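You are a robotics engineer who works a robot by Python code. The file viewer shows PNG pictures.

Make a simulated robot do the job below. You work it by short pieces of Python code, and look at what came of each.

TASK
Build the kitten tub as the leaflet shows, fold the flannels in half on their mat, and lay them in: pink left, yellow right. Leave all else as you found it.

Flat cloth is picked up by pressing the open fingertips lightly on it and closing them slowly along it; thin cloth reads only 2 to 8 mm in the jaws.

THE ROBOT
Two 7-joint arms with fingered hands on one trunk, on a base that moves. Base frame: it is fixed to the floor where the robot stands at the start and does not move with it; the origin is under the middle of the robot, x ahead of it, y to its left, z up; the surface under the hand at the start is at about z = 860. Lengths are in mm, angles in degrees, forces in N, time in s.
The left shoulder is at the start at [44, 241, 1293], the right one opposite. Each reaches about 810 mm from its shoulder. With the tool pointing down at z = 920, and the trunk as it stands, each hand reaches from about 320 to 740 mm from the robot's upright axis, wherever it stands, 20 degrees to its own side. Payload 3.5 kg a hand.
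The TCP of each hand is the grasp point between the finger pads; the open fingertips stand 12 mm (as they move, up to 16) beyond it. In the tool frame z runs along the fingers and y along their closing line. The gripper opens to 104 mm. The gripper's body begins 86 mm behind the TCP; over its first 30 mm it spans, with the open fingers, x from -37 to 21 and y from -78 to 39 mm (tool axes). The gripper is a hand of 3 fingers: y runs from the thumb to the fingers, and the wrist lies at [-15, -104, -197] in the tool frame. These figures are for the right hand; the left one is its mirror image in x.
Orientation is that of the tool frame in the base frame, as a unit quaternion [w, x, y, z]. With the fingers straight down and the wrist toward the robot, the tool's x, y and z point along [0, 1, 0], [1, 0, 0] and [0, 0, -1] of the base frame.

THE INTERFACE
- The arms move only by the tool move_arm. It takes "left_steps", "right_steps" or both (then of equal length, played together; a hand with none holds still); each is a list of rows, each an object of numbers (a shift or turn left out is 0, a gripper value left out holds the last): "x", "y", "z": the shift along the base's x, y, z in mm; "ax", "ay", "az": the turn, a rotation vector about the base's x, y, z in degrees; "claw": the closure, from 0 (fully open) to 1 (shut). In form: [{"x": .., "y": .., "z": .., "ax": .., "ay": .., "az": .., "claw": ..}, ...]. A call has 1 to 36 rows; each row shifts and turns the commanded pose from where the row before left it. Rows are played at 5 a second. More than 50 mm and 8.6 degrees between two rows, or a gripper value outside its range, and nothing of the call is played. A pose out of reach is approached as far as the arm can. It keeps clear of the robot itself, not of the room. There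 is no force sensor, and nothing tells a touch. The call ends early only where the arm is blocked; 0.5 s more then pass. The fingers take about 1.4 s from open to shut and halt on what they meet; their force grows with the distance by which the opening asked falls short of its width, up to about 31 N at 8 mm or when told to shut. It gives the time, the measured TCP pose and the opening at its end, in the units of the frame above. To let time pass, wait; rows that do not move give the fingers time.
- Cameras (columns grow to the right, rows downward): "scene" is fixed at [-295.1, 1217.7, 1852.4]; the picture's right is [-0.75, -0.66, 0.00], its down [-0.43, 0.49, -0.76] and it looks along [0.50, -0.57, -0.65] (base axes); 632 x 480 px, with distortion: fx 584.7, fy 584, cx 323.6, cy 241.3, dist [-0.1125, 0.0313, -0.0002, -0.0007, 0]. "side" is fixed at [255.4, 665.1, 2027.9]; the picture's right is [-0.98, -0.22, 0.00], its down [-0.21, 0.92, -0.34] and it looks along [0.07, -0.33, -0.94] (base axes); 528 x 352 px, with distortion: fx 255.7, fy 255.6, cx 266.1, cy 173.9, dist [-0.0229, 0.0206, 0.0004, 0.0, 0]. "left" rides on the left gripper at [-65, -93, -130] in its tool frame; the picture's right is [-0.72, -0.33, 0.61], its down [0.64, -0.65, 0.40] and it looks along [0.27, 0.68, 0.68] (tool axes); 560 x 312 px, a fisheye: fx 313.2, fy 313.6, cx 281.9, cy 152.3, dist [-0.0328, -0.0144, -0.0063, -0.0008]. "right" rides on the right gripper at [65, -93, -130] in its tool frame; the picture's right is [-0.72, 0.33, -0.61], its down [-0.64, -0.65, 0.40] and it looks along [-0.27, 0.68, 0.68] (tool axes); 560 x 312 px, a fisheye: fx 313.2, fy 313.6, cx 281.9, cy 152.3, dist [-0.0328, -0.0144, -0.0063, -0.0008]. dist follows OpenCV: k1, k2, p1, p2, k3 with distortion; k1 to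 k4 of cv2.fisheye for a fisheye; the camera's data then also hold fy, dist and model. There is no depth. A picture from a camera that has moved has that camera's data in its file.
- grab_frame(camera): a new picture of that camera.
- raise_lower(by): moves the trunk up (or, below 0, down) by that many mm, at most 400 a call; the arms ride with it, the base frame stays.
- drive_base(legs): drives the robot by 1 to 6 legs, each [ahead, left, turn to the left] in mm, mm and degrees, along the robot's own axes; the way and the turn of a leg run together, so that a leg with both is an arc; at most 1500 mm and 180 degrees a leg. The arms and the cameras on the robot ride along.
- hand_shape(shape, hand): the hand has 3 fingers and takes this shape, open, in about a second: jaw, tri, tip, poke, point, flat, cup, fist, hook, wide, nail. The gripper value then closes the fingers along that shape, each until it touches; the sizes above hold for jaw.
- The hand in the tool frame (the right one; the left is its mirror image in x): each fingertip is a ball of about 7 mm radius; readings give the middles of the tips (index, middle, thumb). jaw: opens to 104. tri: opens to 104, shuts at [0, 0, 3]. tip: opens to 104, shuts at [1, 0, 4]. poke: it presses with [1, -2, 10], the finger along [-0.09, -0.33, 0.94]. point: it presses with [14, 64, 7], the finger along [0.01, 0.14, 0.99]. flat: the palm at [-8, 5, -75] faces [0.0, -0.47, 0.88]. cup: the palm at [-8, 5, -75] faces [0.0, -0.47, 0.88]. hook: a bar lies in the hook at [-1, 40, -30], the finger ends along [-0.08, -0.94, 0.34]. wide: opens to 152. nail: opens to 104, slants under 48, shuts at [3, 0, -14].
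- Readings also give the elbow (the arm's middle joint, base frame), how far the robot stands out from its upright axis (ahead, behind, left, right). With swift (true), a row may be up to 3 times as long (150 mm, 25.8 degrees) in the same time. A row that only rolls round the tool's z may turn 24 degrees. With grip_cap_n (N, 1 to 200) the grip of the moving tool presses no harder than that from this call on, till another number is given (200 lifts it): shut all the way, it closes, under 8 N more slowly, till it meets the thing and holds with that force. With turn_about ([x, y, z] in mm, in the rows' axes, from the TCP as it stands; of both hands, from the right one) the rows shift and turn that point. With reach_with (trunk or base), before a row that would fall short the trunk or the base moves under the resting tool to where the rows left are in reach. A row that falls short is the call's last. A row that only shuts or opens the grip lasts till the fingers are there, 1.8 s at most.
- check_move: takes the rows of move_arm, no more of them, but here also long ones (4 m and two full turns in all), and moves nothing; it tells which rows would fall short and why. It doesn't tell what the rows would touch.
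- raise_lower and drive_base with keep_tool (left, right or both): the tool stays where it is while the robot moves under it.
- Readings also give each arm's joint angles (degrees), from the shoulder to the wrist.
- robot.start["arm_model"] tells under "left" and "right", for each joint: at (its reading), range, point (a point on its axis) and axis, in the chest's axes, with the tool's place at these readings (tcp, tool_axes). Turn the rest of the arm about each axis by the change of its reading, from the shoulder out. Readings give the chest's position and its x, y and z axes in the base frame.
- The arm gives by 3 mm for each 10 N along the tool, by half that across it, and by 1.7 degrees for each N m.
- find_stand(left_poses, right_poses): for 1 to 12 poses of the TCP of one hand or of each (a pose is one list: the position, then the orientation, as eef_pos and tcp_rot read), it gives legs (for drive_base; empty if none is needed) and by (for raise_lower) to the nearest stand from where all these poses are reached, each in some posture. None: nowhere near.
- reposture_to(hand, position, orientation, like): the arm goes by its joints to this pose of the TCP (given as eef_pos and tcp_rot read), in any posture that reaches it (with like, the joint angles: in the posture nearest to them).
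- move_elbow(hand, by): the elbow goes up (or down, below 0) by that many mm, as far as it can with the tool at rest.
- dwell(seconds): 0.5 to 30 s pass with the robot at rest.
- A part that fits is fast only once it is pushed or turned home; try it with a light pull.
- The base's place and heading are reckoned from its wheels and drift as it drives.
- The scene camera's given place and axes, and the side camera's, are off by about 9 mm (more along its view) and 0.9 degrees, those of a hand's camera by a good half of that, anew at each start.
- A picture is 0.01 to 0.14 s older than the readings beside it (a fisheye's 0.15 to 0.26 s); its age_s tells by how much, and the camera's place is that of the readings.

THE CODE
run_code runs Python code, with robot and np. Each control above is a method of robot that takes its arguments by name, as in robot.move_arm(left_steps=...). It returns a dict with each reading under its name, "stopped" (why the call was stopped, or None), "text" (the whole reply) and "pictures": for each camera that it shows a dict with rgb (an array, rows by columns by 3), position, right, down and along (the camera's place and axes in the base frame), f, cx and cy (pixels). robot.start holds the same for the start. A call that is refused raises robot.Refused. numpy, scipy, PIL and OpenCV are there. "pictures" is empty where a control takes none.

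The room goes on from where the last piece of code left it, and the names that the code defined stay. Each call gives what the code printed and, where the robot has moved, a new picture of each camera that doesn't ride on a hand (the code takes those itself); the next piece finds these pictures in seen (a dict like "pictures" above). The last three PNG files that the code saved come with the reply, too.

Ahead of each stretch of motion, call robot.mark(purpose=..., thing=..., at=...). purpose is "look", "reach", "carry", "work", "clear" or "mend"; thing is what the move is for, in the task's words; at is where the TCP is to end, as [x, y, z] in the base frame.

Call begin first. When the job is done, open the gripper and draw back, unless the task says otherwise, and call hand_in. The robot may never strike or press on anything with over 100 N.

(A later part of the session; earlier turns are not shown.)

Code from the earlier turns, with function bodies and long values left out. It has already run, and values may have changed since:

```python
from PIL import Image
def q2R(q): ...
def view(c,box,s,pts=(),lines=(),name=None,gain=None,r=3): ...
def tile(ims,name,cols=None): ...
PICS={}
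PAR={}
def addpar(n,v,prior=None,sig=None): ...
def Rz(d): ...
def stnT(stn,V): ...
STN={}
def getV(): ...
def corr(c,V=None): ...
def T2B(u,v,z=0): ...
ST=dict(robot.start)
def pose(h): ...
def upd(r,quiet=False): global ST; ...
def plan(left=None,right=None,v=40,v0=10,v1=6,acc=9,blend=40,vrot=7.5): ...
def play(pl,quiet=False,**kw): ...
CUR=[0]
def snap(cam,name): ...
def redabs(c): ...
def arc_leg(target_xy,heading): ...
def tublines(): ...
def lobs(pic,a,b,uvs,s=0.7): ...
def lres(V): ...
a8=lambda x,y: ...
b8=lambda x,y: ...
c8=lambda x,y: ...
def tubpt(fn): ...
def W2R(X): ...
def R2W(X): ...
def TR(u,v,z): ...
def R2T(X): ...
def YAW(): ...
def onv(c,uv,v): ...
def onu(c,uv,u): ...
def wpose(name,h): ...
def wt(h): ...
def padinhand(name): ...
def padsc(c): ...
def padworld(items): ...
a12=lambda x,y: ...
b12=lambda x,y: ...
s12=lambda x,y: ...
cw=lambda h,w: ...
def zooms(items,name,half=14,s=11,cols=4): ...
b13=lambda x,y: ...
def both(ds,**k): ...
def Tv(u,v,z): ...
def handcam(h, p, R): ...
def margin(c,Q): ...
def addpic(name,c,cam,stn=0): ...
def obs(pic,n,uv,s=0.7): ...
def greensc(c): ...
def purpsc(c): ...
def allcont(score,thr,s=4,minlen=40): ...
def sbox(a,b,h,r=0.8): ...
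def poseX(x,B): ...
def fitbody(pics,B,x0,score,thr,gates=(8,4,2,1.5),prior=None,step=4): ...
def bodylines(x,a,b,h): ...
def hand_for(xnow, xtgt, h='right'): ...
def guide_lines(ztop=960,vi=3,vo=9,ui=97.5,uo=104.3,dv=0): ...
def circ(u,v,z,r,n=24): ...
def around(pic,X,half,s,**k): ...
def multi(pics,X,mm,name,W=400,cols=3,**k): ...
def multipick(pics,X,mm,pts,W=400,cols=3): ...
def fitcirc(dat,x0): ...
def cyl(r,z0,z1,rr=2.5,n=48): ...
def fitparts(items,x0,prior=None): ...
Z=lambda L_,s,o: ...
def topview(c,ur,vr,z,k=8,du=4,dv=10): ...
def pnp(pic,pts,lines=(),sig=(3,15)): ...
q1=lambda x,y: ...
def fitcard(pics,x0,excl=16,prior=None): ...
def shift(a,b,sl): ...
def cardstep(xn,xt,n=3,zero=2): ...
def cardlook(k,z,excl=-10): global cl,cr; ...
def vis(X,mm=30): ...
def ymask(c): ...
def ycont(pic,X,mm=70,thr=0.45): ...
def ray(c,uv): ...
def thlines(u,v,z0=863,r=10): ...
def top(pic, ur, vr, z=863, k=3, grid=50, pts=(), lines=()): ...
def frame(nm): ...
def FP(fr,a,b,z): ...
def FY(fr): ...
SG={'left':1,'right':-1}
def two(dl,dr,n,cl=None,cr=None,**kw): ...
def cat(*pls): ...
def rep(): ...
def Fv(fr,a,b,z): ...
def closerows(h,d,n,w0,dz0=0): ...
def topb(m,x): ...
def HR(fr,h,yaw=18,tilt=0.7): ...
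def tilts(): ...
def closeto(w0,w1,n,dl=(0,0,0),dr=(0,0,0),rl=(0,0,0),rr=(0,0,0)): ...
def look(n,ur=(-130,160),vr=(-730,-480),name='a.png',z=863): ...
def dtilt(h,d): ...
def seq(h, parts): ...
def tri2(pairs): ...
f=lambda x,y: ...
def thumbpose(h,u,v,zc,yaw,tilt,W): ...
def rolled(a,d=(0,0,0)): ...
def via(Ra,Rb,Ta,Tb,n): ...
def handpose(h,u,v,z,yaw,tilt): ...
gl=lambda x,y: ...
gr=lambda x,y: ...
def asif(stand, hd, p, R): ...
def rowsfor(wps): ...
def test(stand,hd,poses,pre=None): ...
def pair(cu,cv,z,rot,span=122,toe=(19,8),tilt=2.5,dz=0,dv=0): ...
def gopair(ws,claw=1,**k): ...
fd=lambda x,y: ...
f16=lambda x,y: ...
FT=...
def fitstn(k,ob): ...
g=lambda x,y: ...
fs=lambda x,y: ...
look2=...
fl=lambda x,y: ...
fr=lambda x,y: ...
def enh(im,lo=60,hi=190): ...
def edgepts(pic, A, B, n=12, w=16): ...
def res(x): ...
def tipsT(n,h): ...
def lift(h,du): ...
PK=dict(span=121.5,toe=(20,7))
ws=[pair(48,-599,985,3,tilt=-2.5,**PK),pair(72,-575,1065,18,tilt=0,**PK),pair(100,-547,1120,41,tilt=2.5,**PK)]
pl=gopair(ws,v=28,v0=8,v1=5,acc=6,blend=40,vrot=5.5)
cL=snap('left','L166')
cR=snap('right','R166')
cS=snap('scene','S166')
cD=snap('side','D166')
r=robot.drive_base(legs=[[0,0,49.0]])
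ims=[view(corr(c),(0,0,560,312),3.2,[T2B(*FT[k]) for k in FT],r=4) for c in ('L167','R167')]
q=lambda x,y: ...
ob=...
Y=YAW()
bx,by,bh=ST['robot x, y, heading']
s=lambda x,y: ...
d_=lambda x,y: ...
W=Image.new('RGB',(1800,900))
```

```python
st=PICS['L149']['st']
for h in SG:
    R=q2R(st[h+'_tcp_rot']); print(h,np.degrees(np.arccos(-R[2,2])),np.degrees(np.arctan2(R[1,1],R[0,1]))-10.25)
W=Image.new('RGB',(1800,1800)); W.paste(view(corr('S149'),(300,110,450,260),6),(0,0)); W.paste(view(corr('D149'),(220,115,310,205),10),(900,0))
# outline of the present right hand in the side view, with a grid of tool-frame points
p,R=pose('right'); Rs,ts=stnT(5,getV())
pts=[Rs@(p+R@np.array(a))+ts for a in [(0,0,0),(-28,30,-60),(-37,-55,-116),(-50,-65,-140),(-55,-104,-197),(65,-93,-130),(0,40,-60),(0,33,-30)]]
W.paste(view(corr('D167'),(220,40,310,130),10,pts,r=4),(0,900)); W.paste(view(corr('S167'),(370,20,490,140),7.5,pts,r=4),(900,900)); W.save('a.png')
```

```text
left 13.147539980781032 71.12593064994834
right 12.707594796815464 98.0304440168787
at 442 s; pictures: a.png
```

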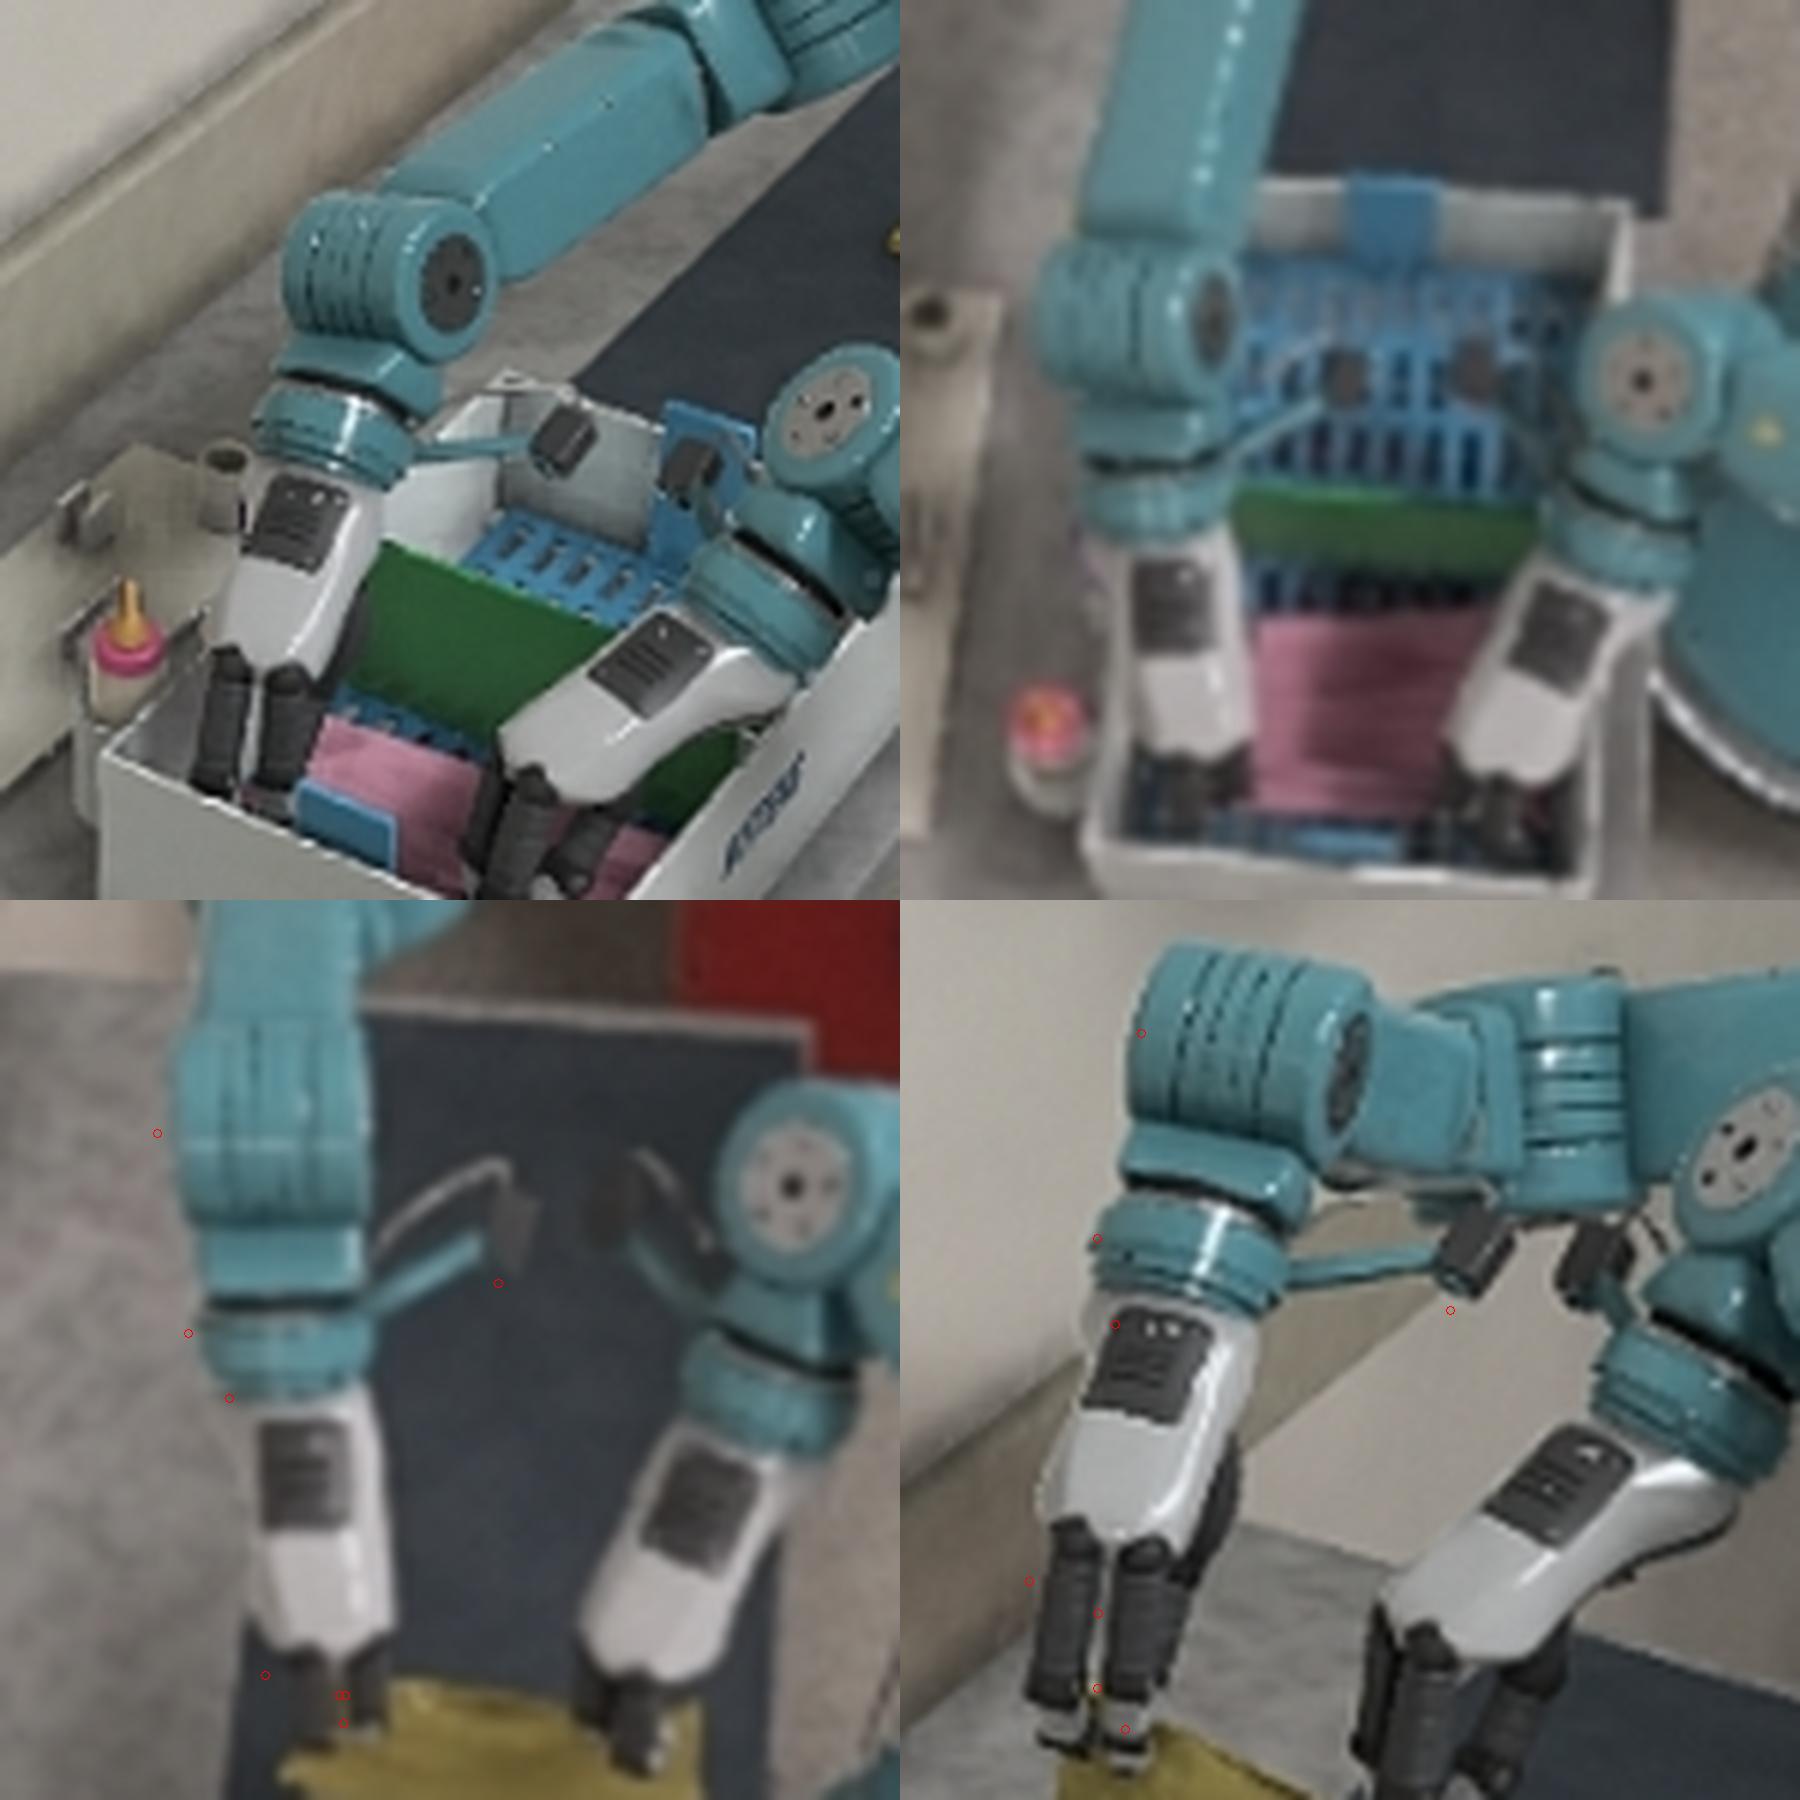

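```python
PK=dict(span=120,toe=(20,7))
ws=[pair(0,-123,1100,90,tilt=3,**PK),pair(0,-123,1030,90,tilt=4,**PK)]
pl=gopair(ws,v=22,v0=6,v1=6,acc=5,blend=15)
print(len(pl['left_steps']),robot.check_move(**pl)['text'][:80])
robot.mark(purpose='carry',thing='yellow flannel, into the right compartment',at=[float(x) for x in pair(0,-49,921,90,tilt=13,**PK)['right'][0]])
play(pl); rep(); look2(168,'a.png')
```

```text
7 every row is in reach
left fingertips at the last pose, as now bent (base frame)
left [ 295.9  151.2 1031. ] yaw 80.3 z [0.016, 0.067, -0.998] w 4.4 q [90.1, -1.6, -99.4, 91.0, 48.7, -97.9, 114.3]
right [ 412.9  171.3 1031.2] yaw 107.2 z [-0.021, 0.07, -0.997] w 6.3 q [60.2, 36.7, -53.5, 92.2, 66.3, -63.1, -4.5]
t 443.5 base [17.8, -233.3, 59.5] chest [30.0, -212.6, 1292.2]
left [ -59.6 -123.2 1031. ] w 4.4 tips z [1026.8 1029.6 1030. ] [[-5.8, 8.5, 4.8], [10.6, 4.8, 1.7], [0.1, -3.9, 0.7]]
right [  59.1 -124.4 1031.2] w 6.3 tips z [1029.1 1030.4 1030.2] [[7.4, 9.7, 2.8], [-11.0, 6.9, 1.3], [1.4, -3.2, 0.8]]
at 444 s; pictures: scene, side, a.png
```

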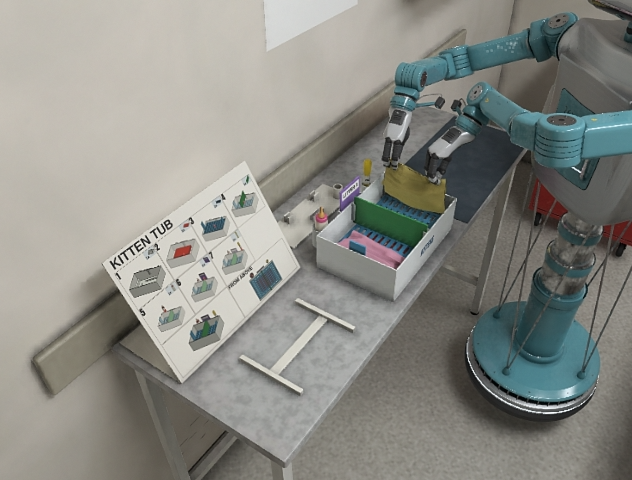

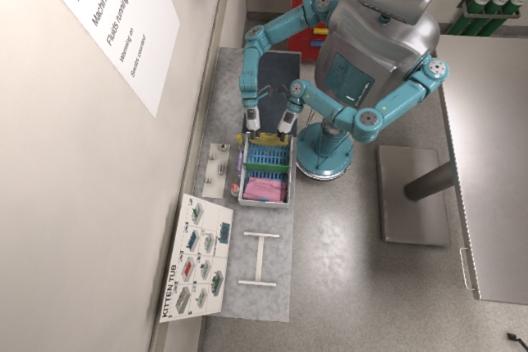

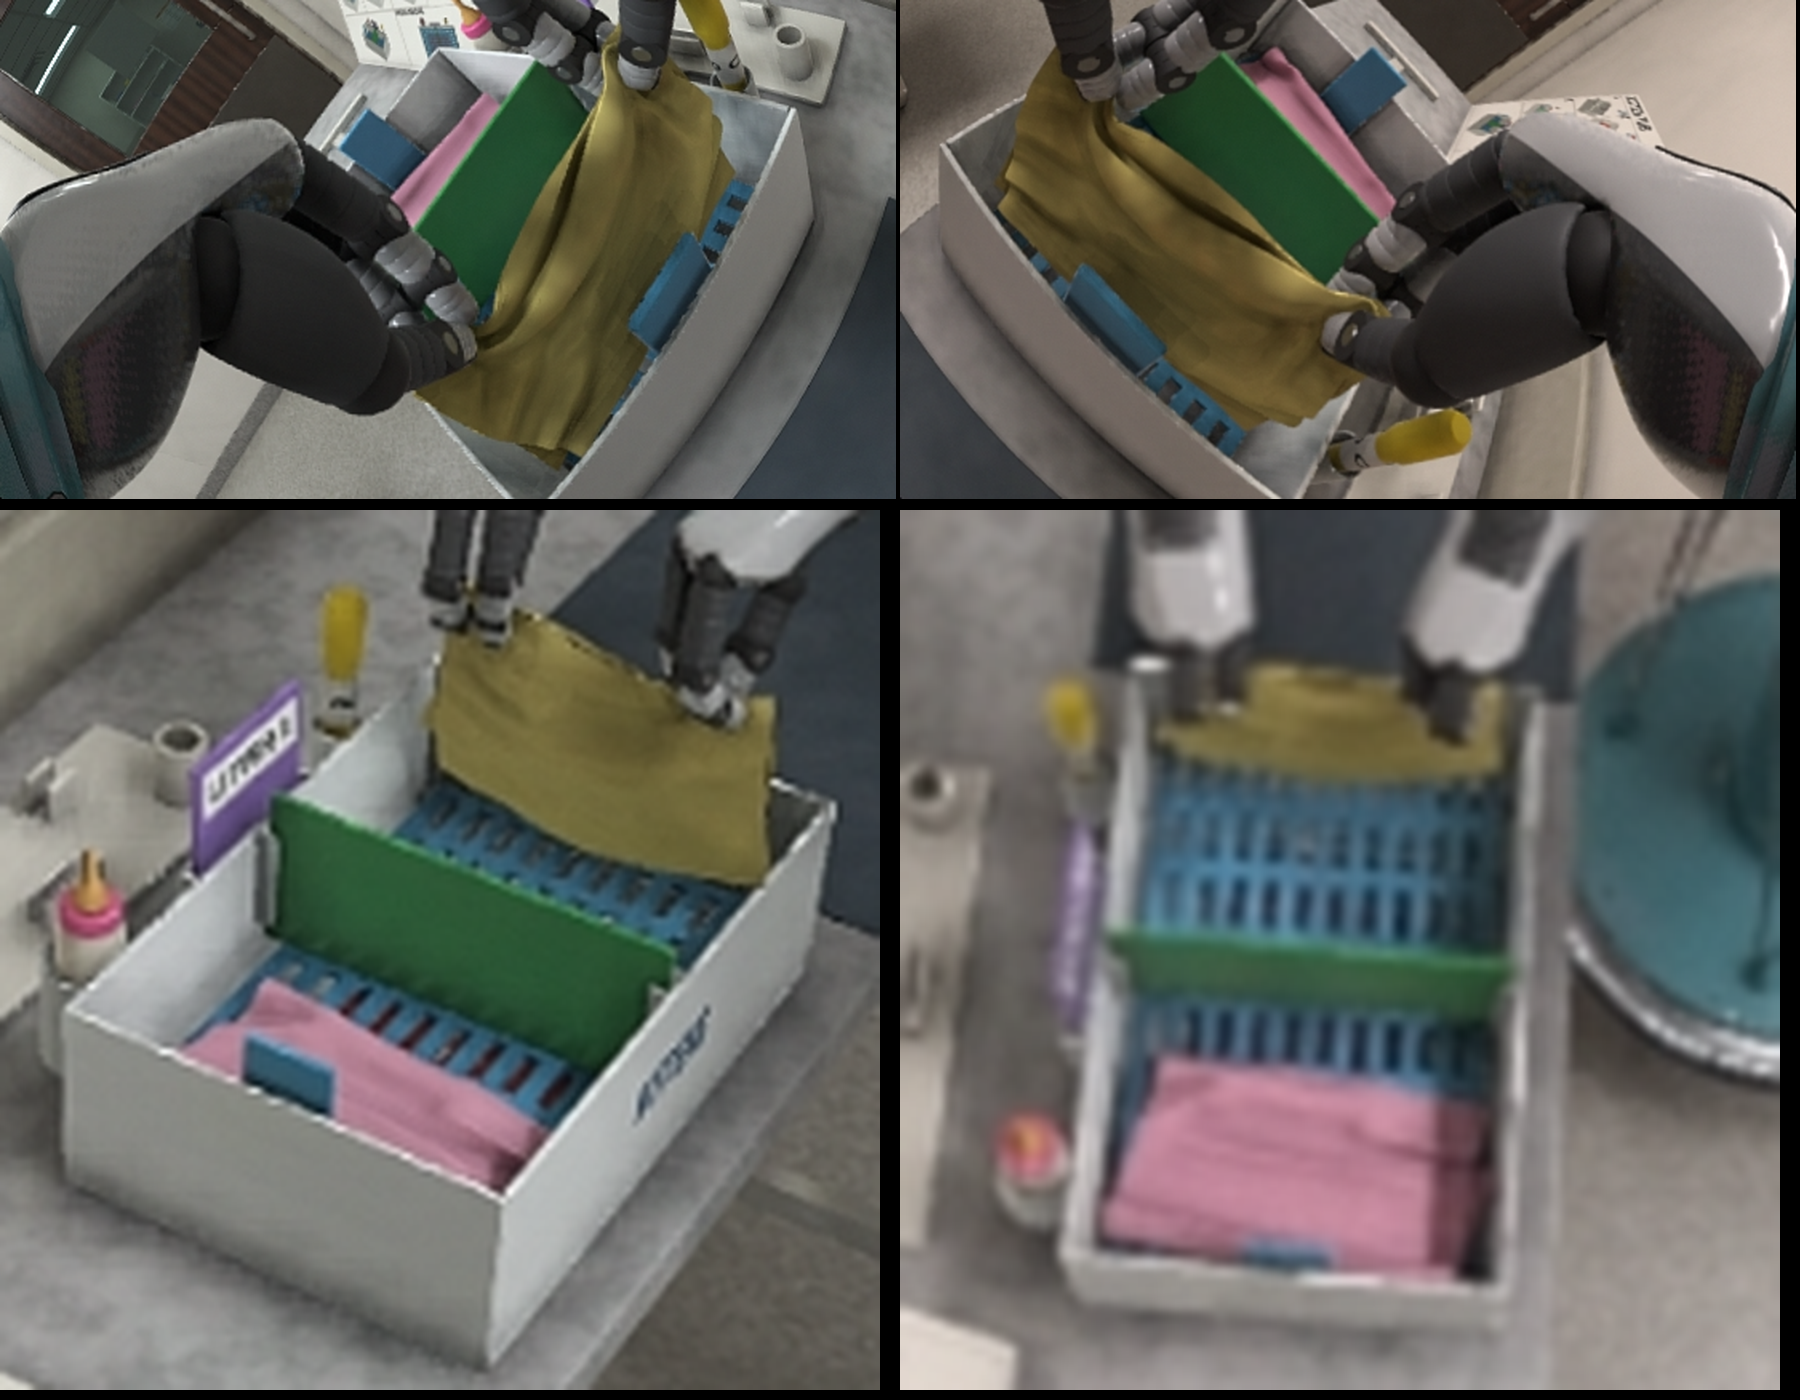

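```python
ws=[pair(0,-125,1010,90,tilt=5,**PK),pair(0,-108,984,90,tilt=7.5,**PK),pair(0,-76,950,90,tilt=11,**PK),pair(0,-49,922,90,tilt=13,**PK)]
pl=gopair(ws,v=13,v0=6,v1=4,acc=4,blend=20)
print(len(pl['left_steps']),robot.check_move(**pl)['text'][:80])
play(pl); rep(); look2(169,'a.png')
tile([top(c,(-130,130),(-190,20),z=902,k=3) for c in ('L169','R169','D169')],'b.png',3)
```

```text
12 every row is in reach
left fingertips at the last pose, as now bent (base frame)
left [281.2 225.2 921.2] yaw 80.5 z [0.034, 0.223, -0.974] w 4.4 q [74.7, 1.5, -105.7, 78.7, 25.2, -87.9, 112.9]
right [401.4 247.4 922.5] yaw 107.4 z [-0.067, 0.215, -0.974] w 6.3 q [53.4, 22.1, -54.3, 65.0, 68.4, -40.9, -25.2]
t 446.9 base [17.8, -233.3, 59.5] chest [29.7, -214.5, 1294.1]
left [-60.8 -47.8 921.2] w 4.4 tips z [918.4 920.7 920. ] [[-5.8, 8.5, 4.8], [10.6, 4.8, 1.7], [-0.2, -3.6, 0.4]]
right [ 61.4 -47.5 922.5] w 6.3 tips z [922.  922.8 921. ] [[7.4, 9.7, 2.8], [-11.0, 6.9, 1.3], [1.4, -3.2, 0.8]]
at 447 s; pictures: scene, side, a.png, b.png
```

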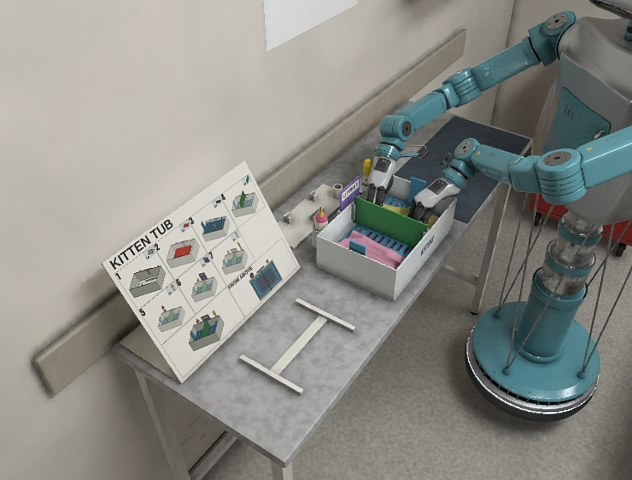

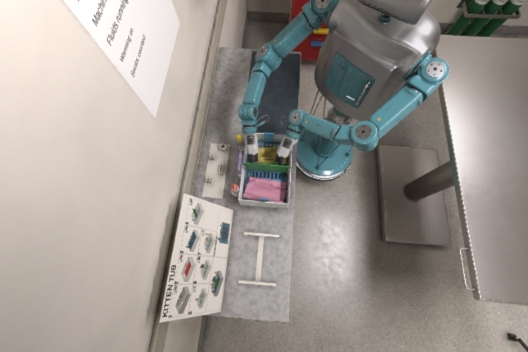

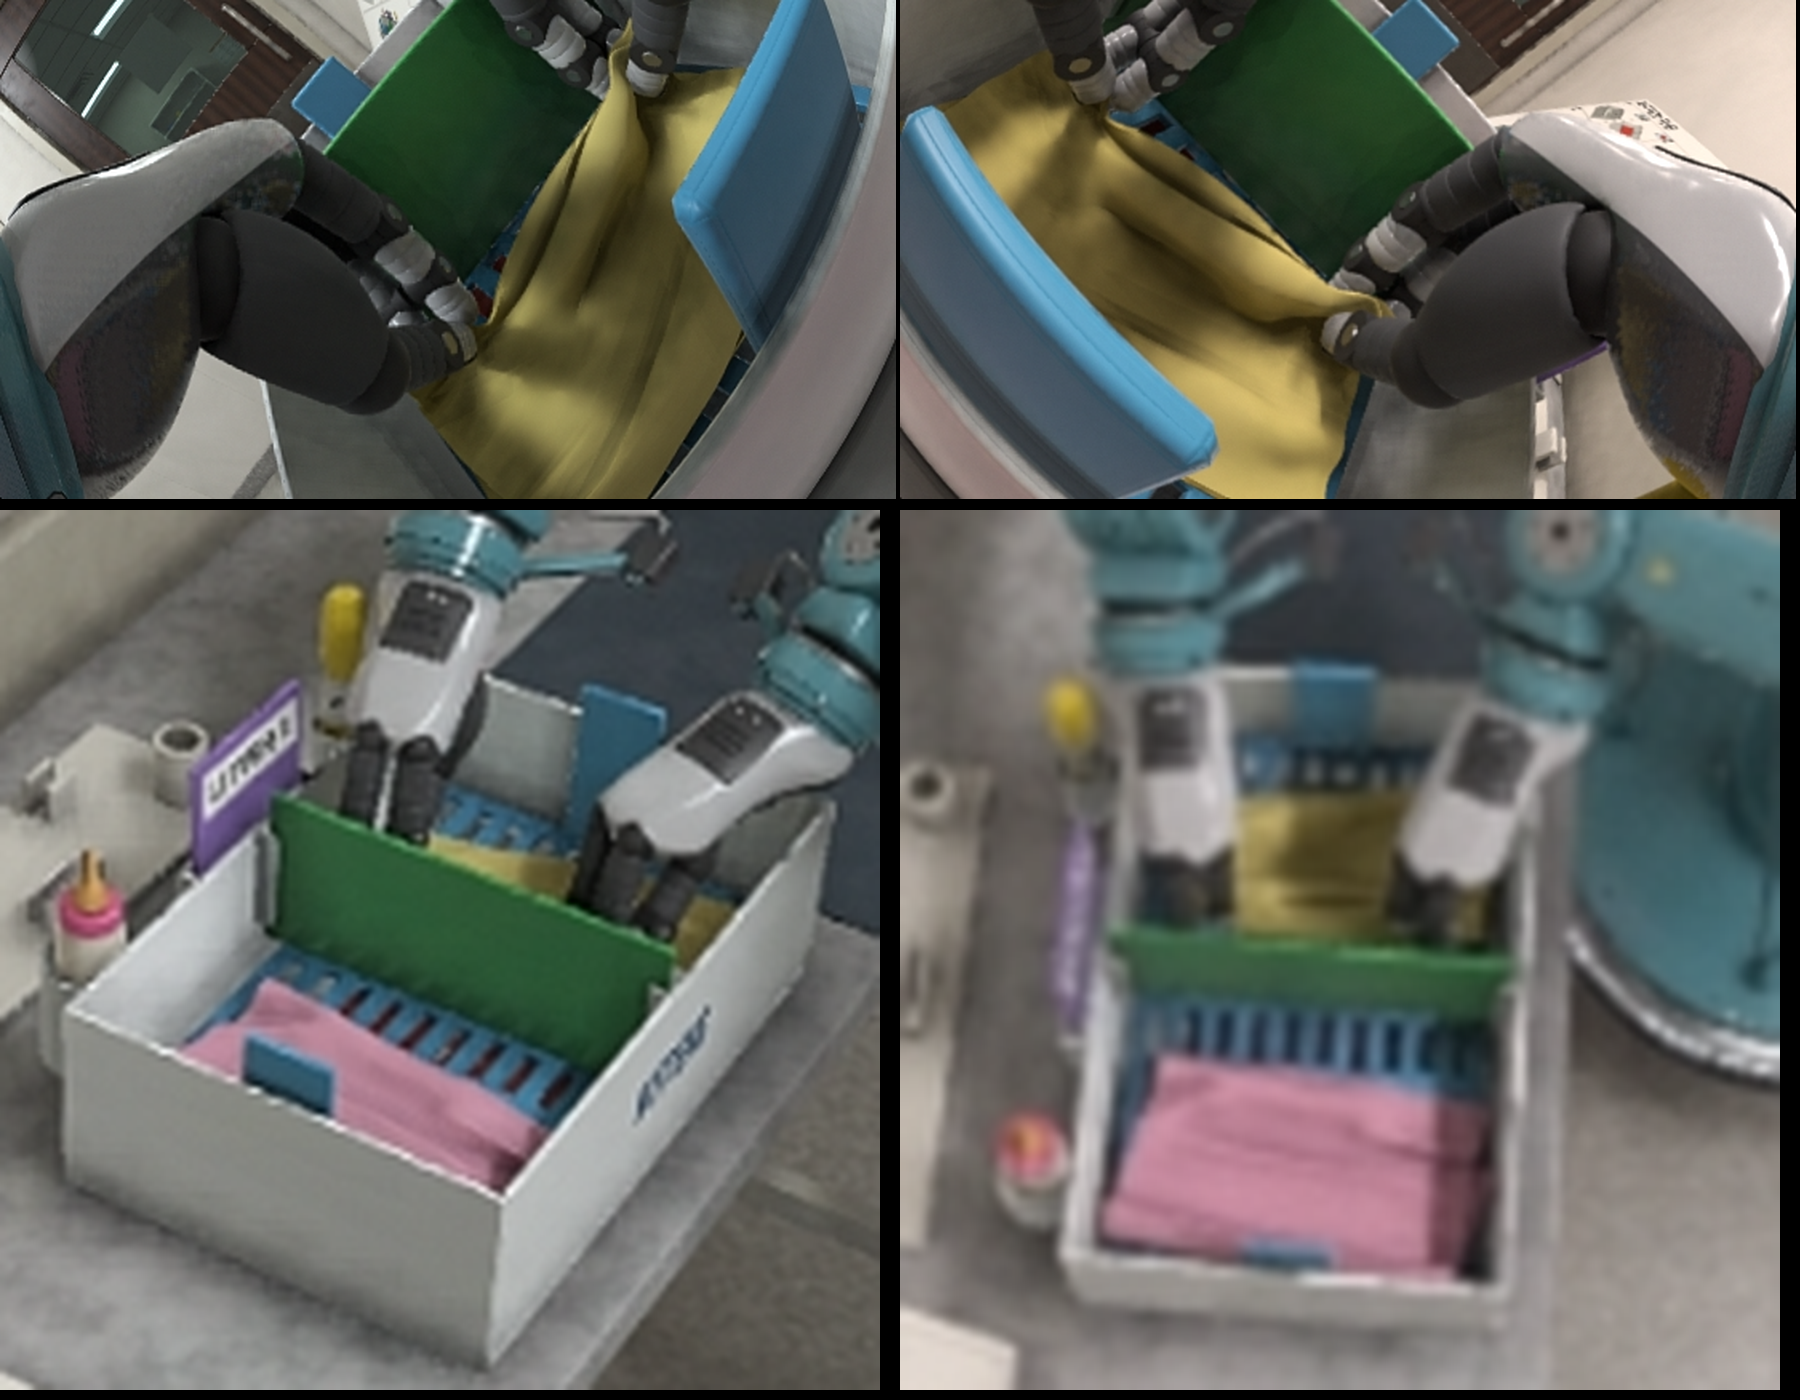

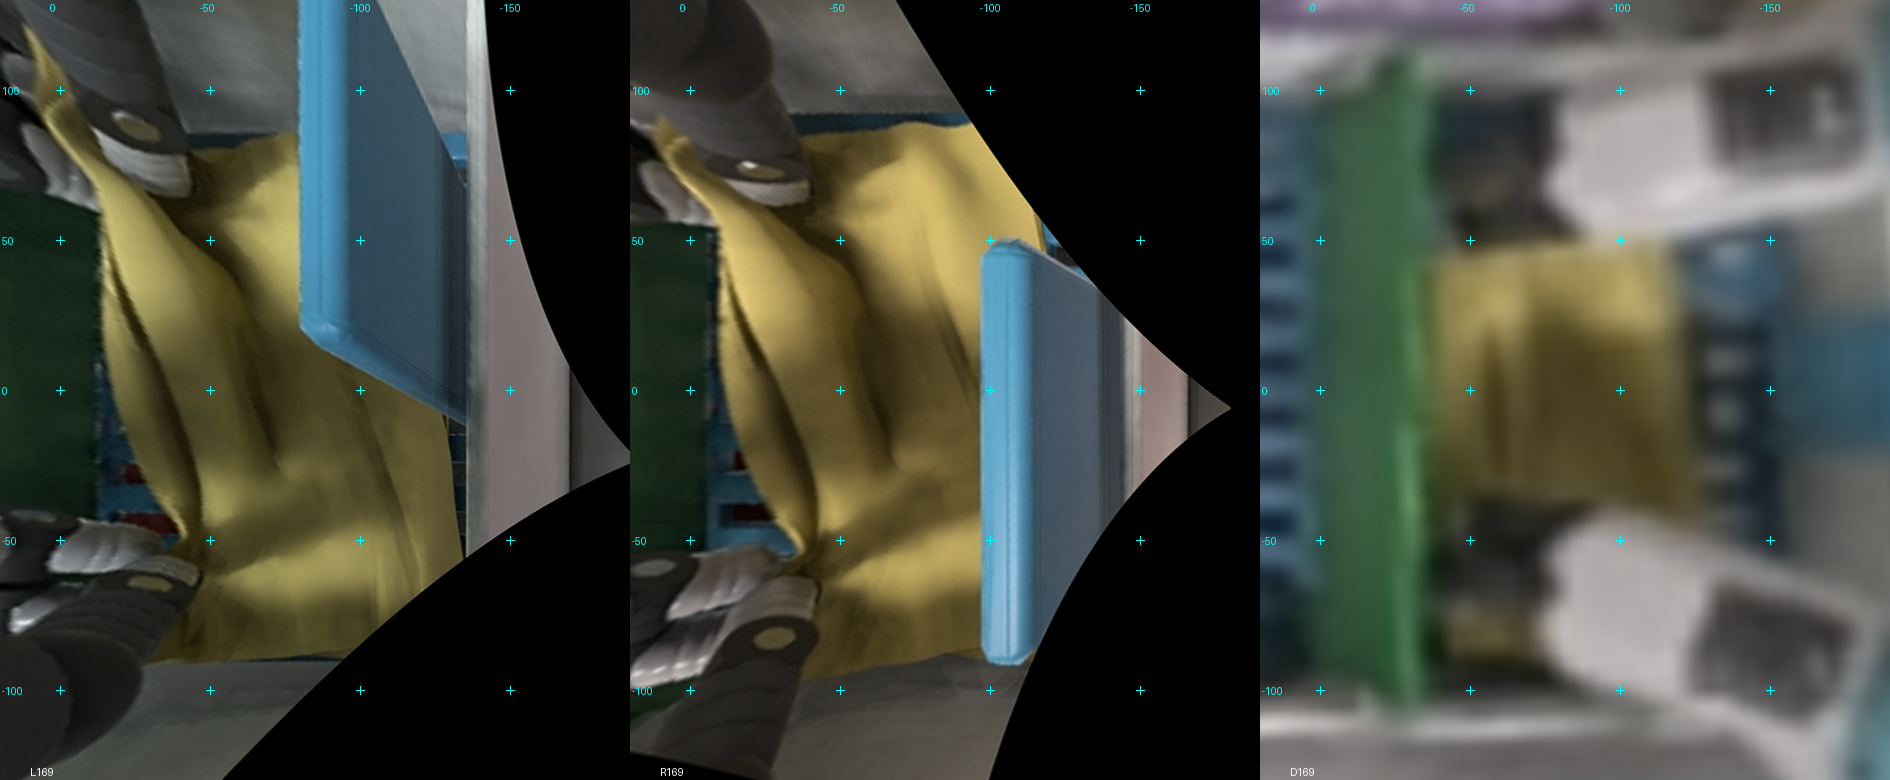

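```python
robot.mark(purpose='clear',thing='yellow flannel',at=[float(x) for x in TR(62,-57,968)])
S={}
for h in SG:
    d=Rz(90-SG[h]*dict(left=20,right=7)[h])@np.array([1,0,0]); b=lambda a,z:Tv(a*d[0],a*d[1],z)
    S[h+'_steps']=seq(h,[(1,b(-2.5,0),9,0),(2,b(-6,0),21,0),(1,b(0,2),21,0),(1,b(-0.5,7),21,0),(1,b(-1,12),21,0),(1,b(-1,14),21,0),(1,b(-0.5,11),21,0)])
play(S); rep(); look2(170,'a.png')
tile([top(c,(-130,130),(-190,20),z=902,k=3) for c in ('L170','R170','D170')],'b.png',3)
```

```text
left [278.1 212.5 966.2] yaw 80.5 z [0.036, 0.222, -0.974] w 21.1 q [79.0, 3.1, -102.9, 87.1, 28.6, -94.6, 112.5]
right [404.1 236.6 967. ] yaw 107.4 z [-0.067, 0.217, -0.974] w 18.0 q [55.0, 26.4, -53.2, 74.4, 65.9, -46.2, -17.7]
t 449.1 base [17.8, -233.3, 59.5] chest [29.7, -214.4, 1293.9]
left [-66.1 -59.7 966.2] w 21.1 tips z [966.2 966.8 959.6] [[-5.6, 16.8, 3.9], [11.2, 17.6, 3.5], [0.0, -17.4, 2.7]]
right [ 62.1 -58.6 967. ] w 18.0 tips z [967.7 966.2 959.2] [[6.2, 18.1, 3.5], [-10.9, 16.7, 4.7], [-0.5, -18.4, 3.7]]
at 449 s; pictures: scene, side, a.png, b.png
```

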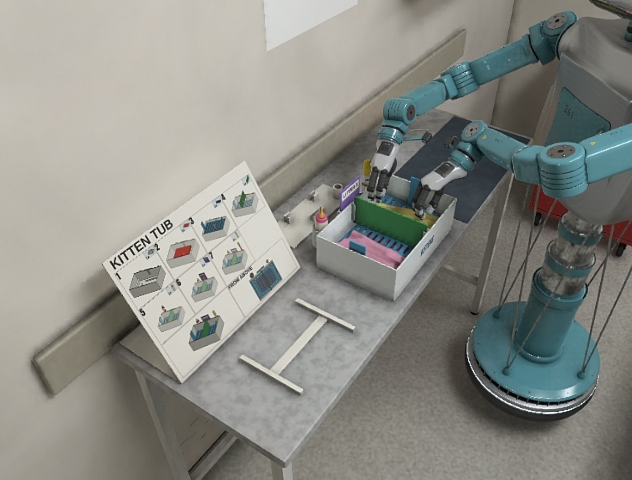

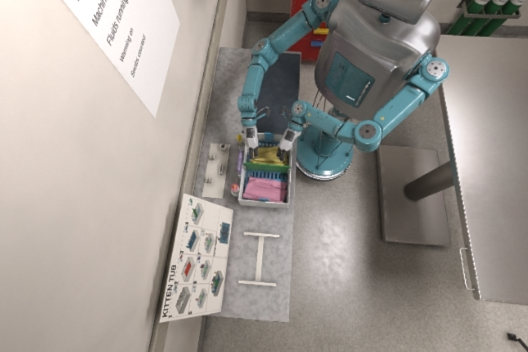

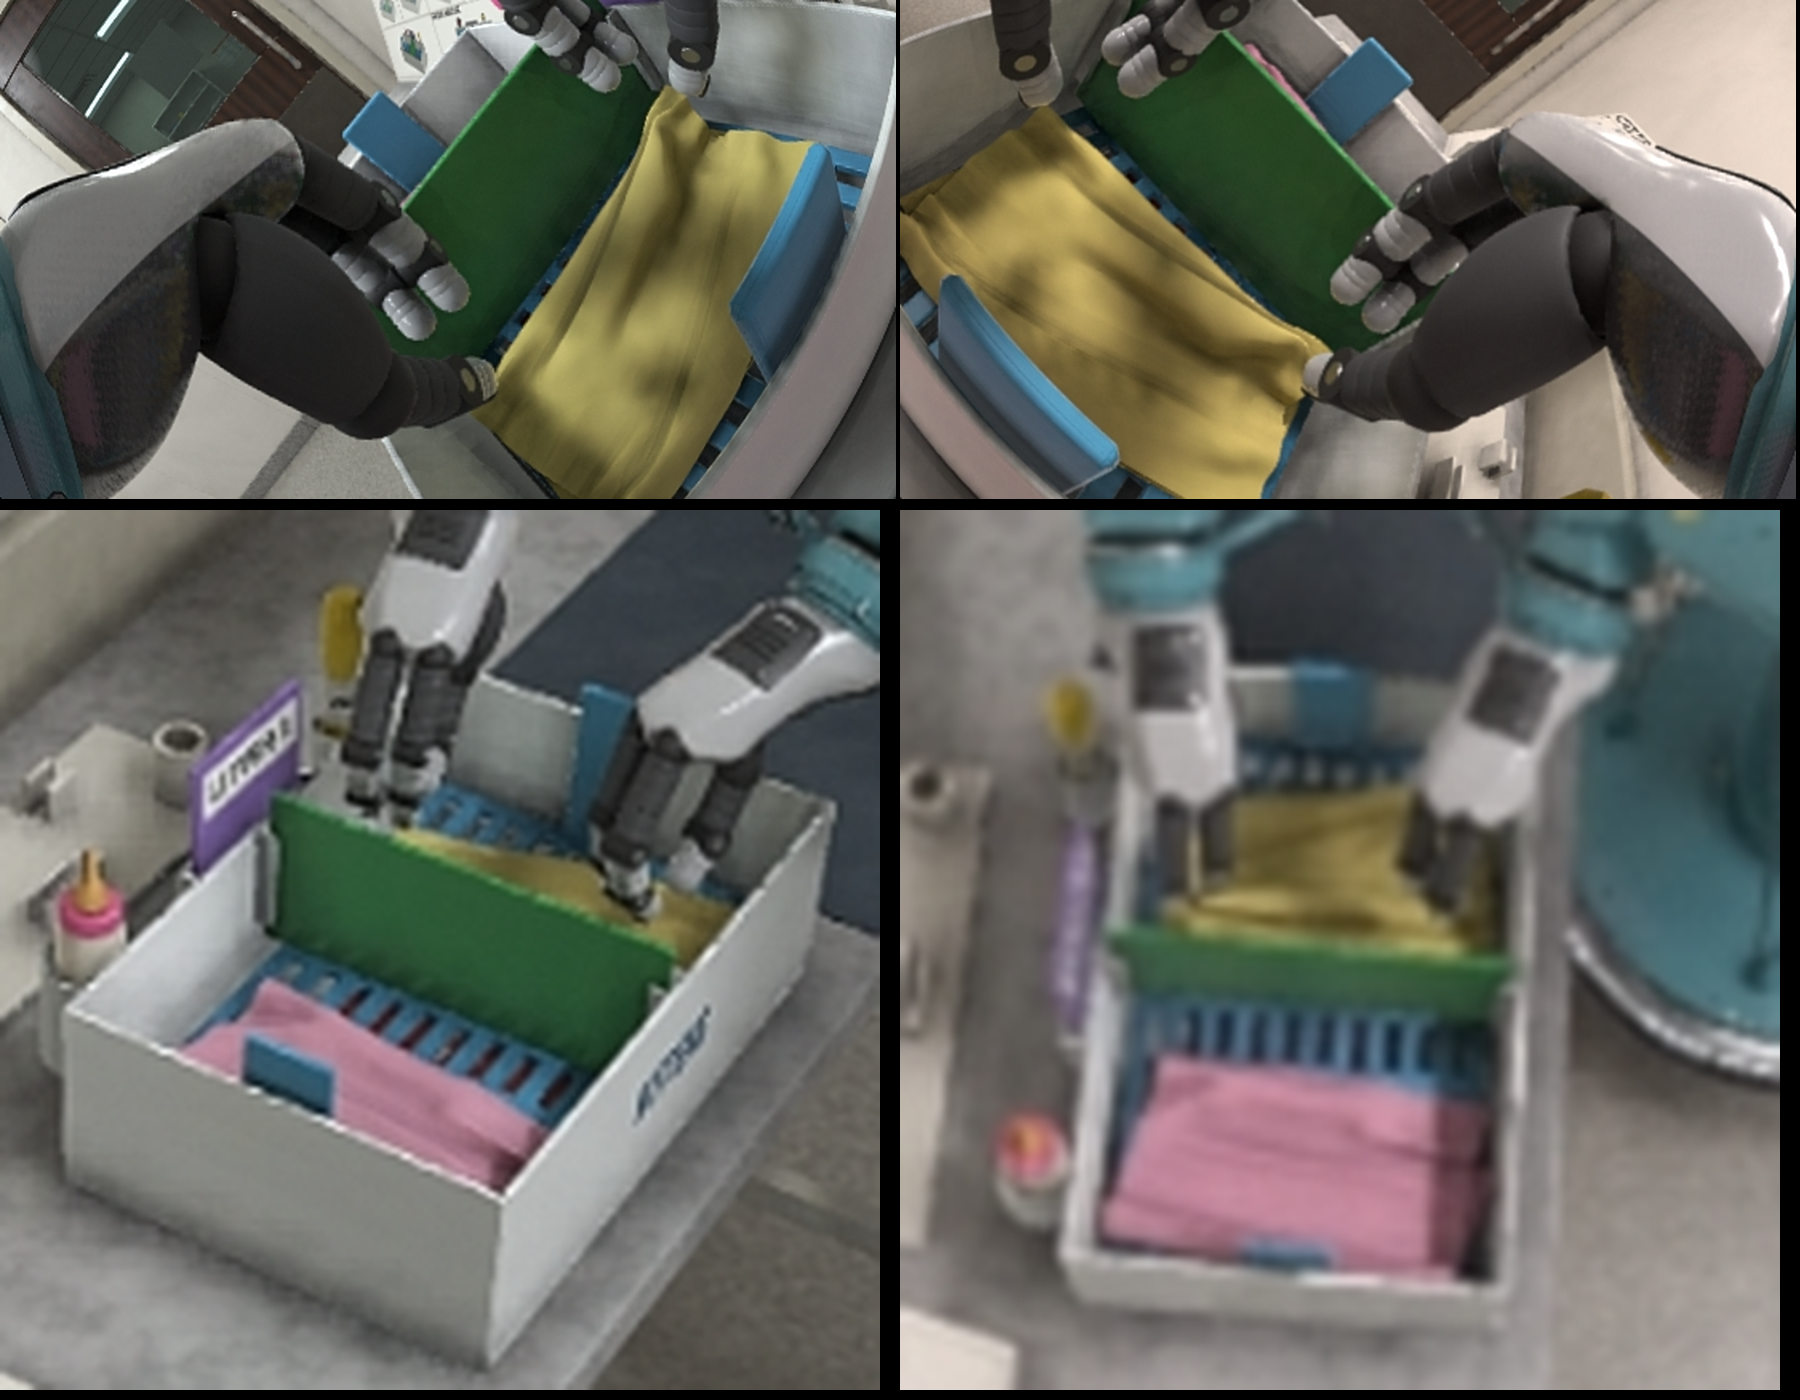

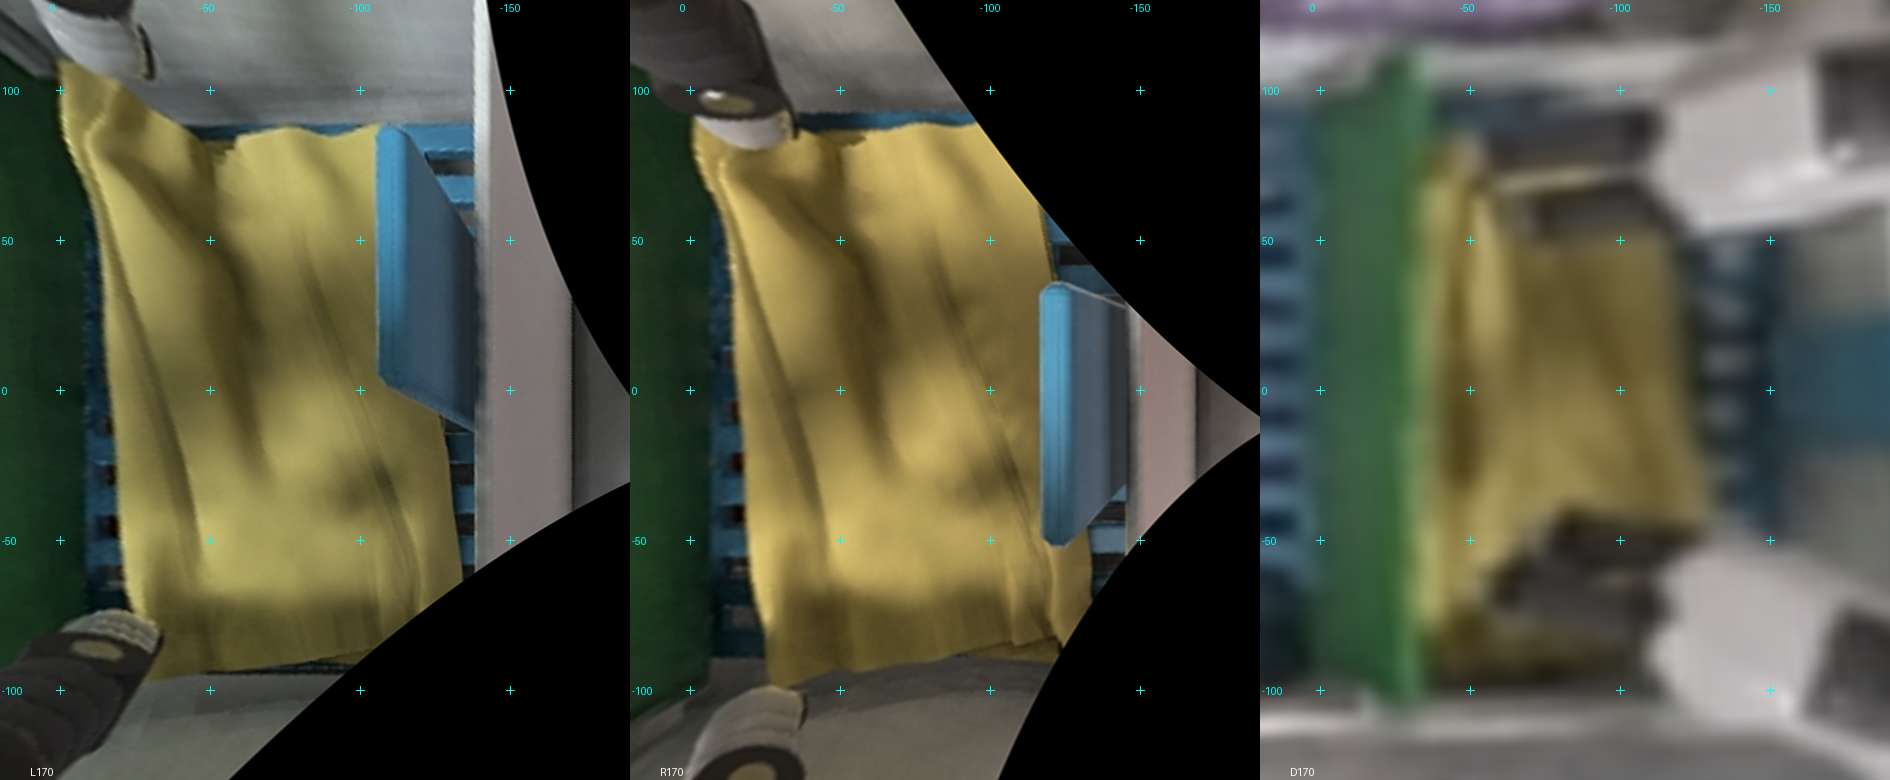

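```python
ws=[pair(-2,-62,1030,90,tilt=10,span=128,toe=(20,7)),pair(-15,-75,1085,72,tilt=2,span=128,toe=(20,7))]
pl=plan(**{h:[(w[h][0],w[h][1],cw(h,W_)) for w,W_ in zip(ws,(24,40))] for h in SG},v=32,v0=10,v1=6,acc=8,blend=30)
print(len(pl['left_steps']),robot.check_move(**pl)['text'][:80])
robot.mark(purpose='clear',thing='kitten tub',at=[float(x) for x in ws[-1]['right'][0]])
play(pl); rep(); look2(171,'a.png')
tile([top(c,(-130,130),(-190,20),z=902,k=3) for c in ('L171','R171','D171')],'b.png',3)
```

```text
7 every row is in reach
left fingertips at the last pose, as now bent (base frame)
left [ 270.   215.6 1086.4] yaw 62.2 z [0.013, 0.038, -0.999] w 39.4 q [91.7, 15.3, -90.1, 98.9, 48.5, -87.5, 87.1]
right [ 396.5  197.7 1086.6] yaw 89.4 z [0.0, 0.036, -0.999] w 36.6 q [67.8, 30.1, -54.9, 94.8, 52.6, -75.3, 22.7]
t 451.2 base [17.8, -233.3, 59.5] chest [29.7, -214.3, 1293.9]
left [ -73.6  -55.2 1086.4] w 39.4 tips z [1083.4 1083.1 1082.2] [[-5.5, 26.6, 4.0], [10.6, 27.2, 4.4], [-0.5, -28.9, 3.1]]
right [  47.7  -95.5 1086.6] w 36.6 tips z [1083.6 1083.8 1082.4] [[5.5, 27.4, 4.0], [-11.2, 28.1, 3.8], [-1.4, -27.5, 3.2]]
at 451 s; pictures: scene, side, a.png, b.png
```

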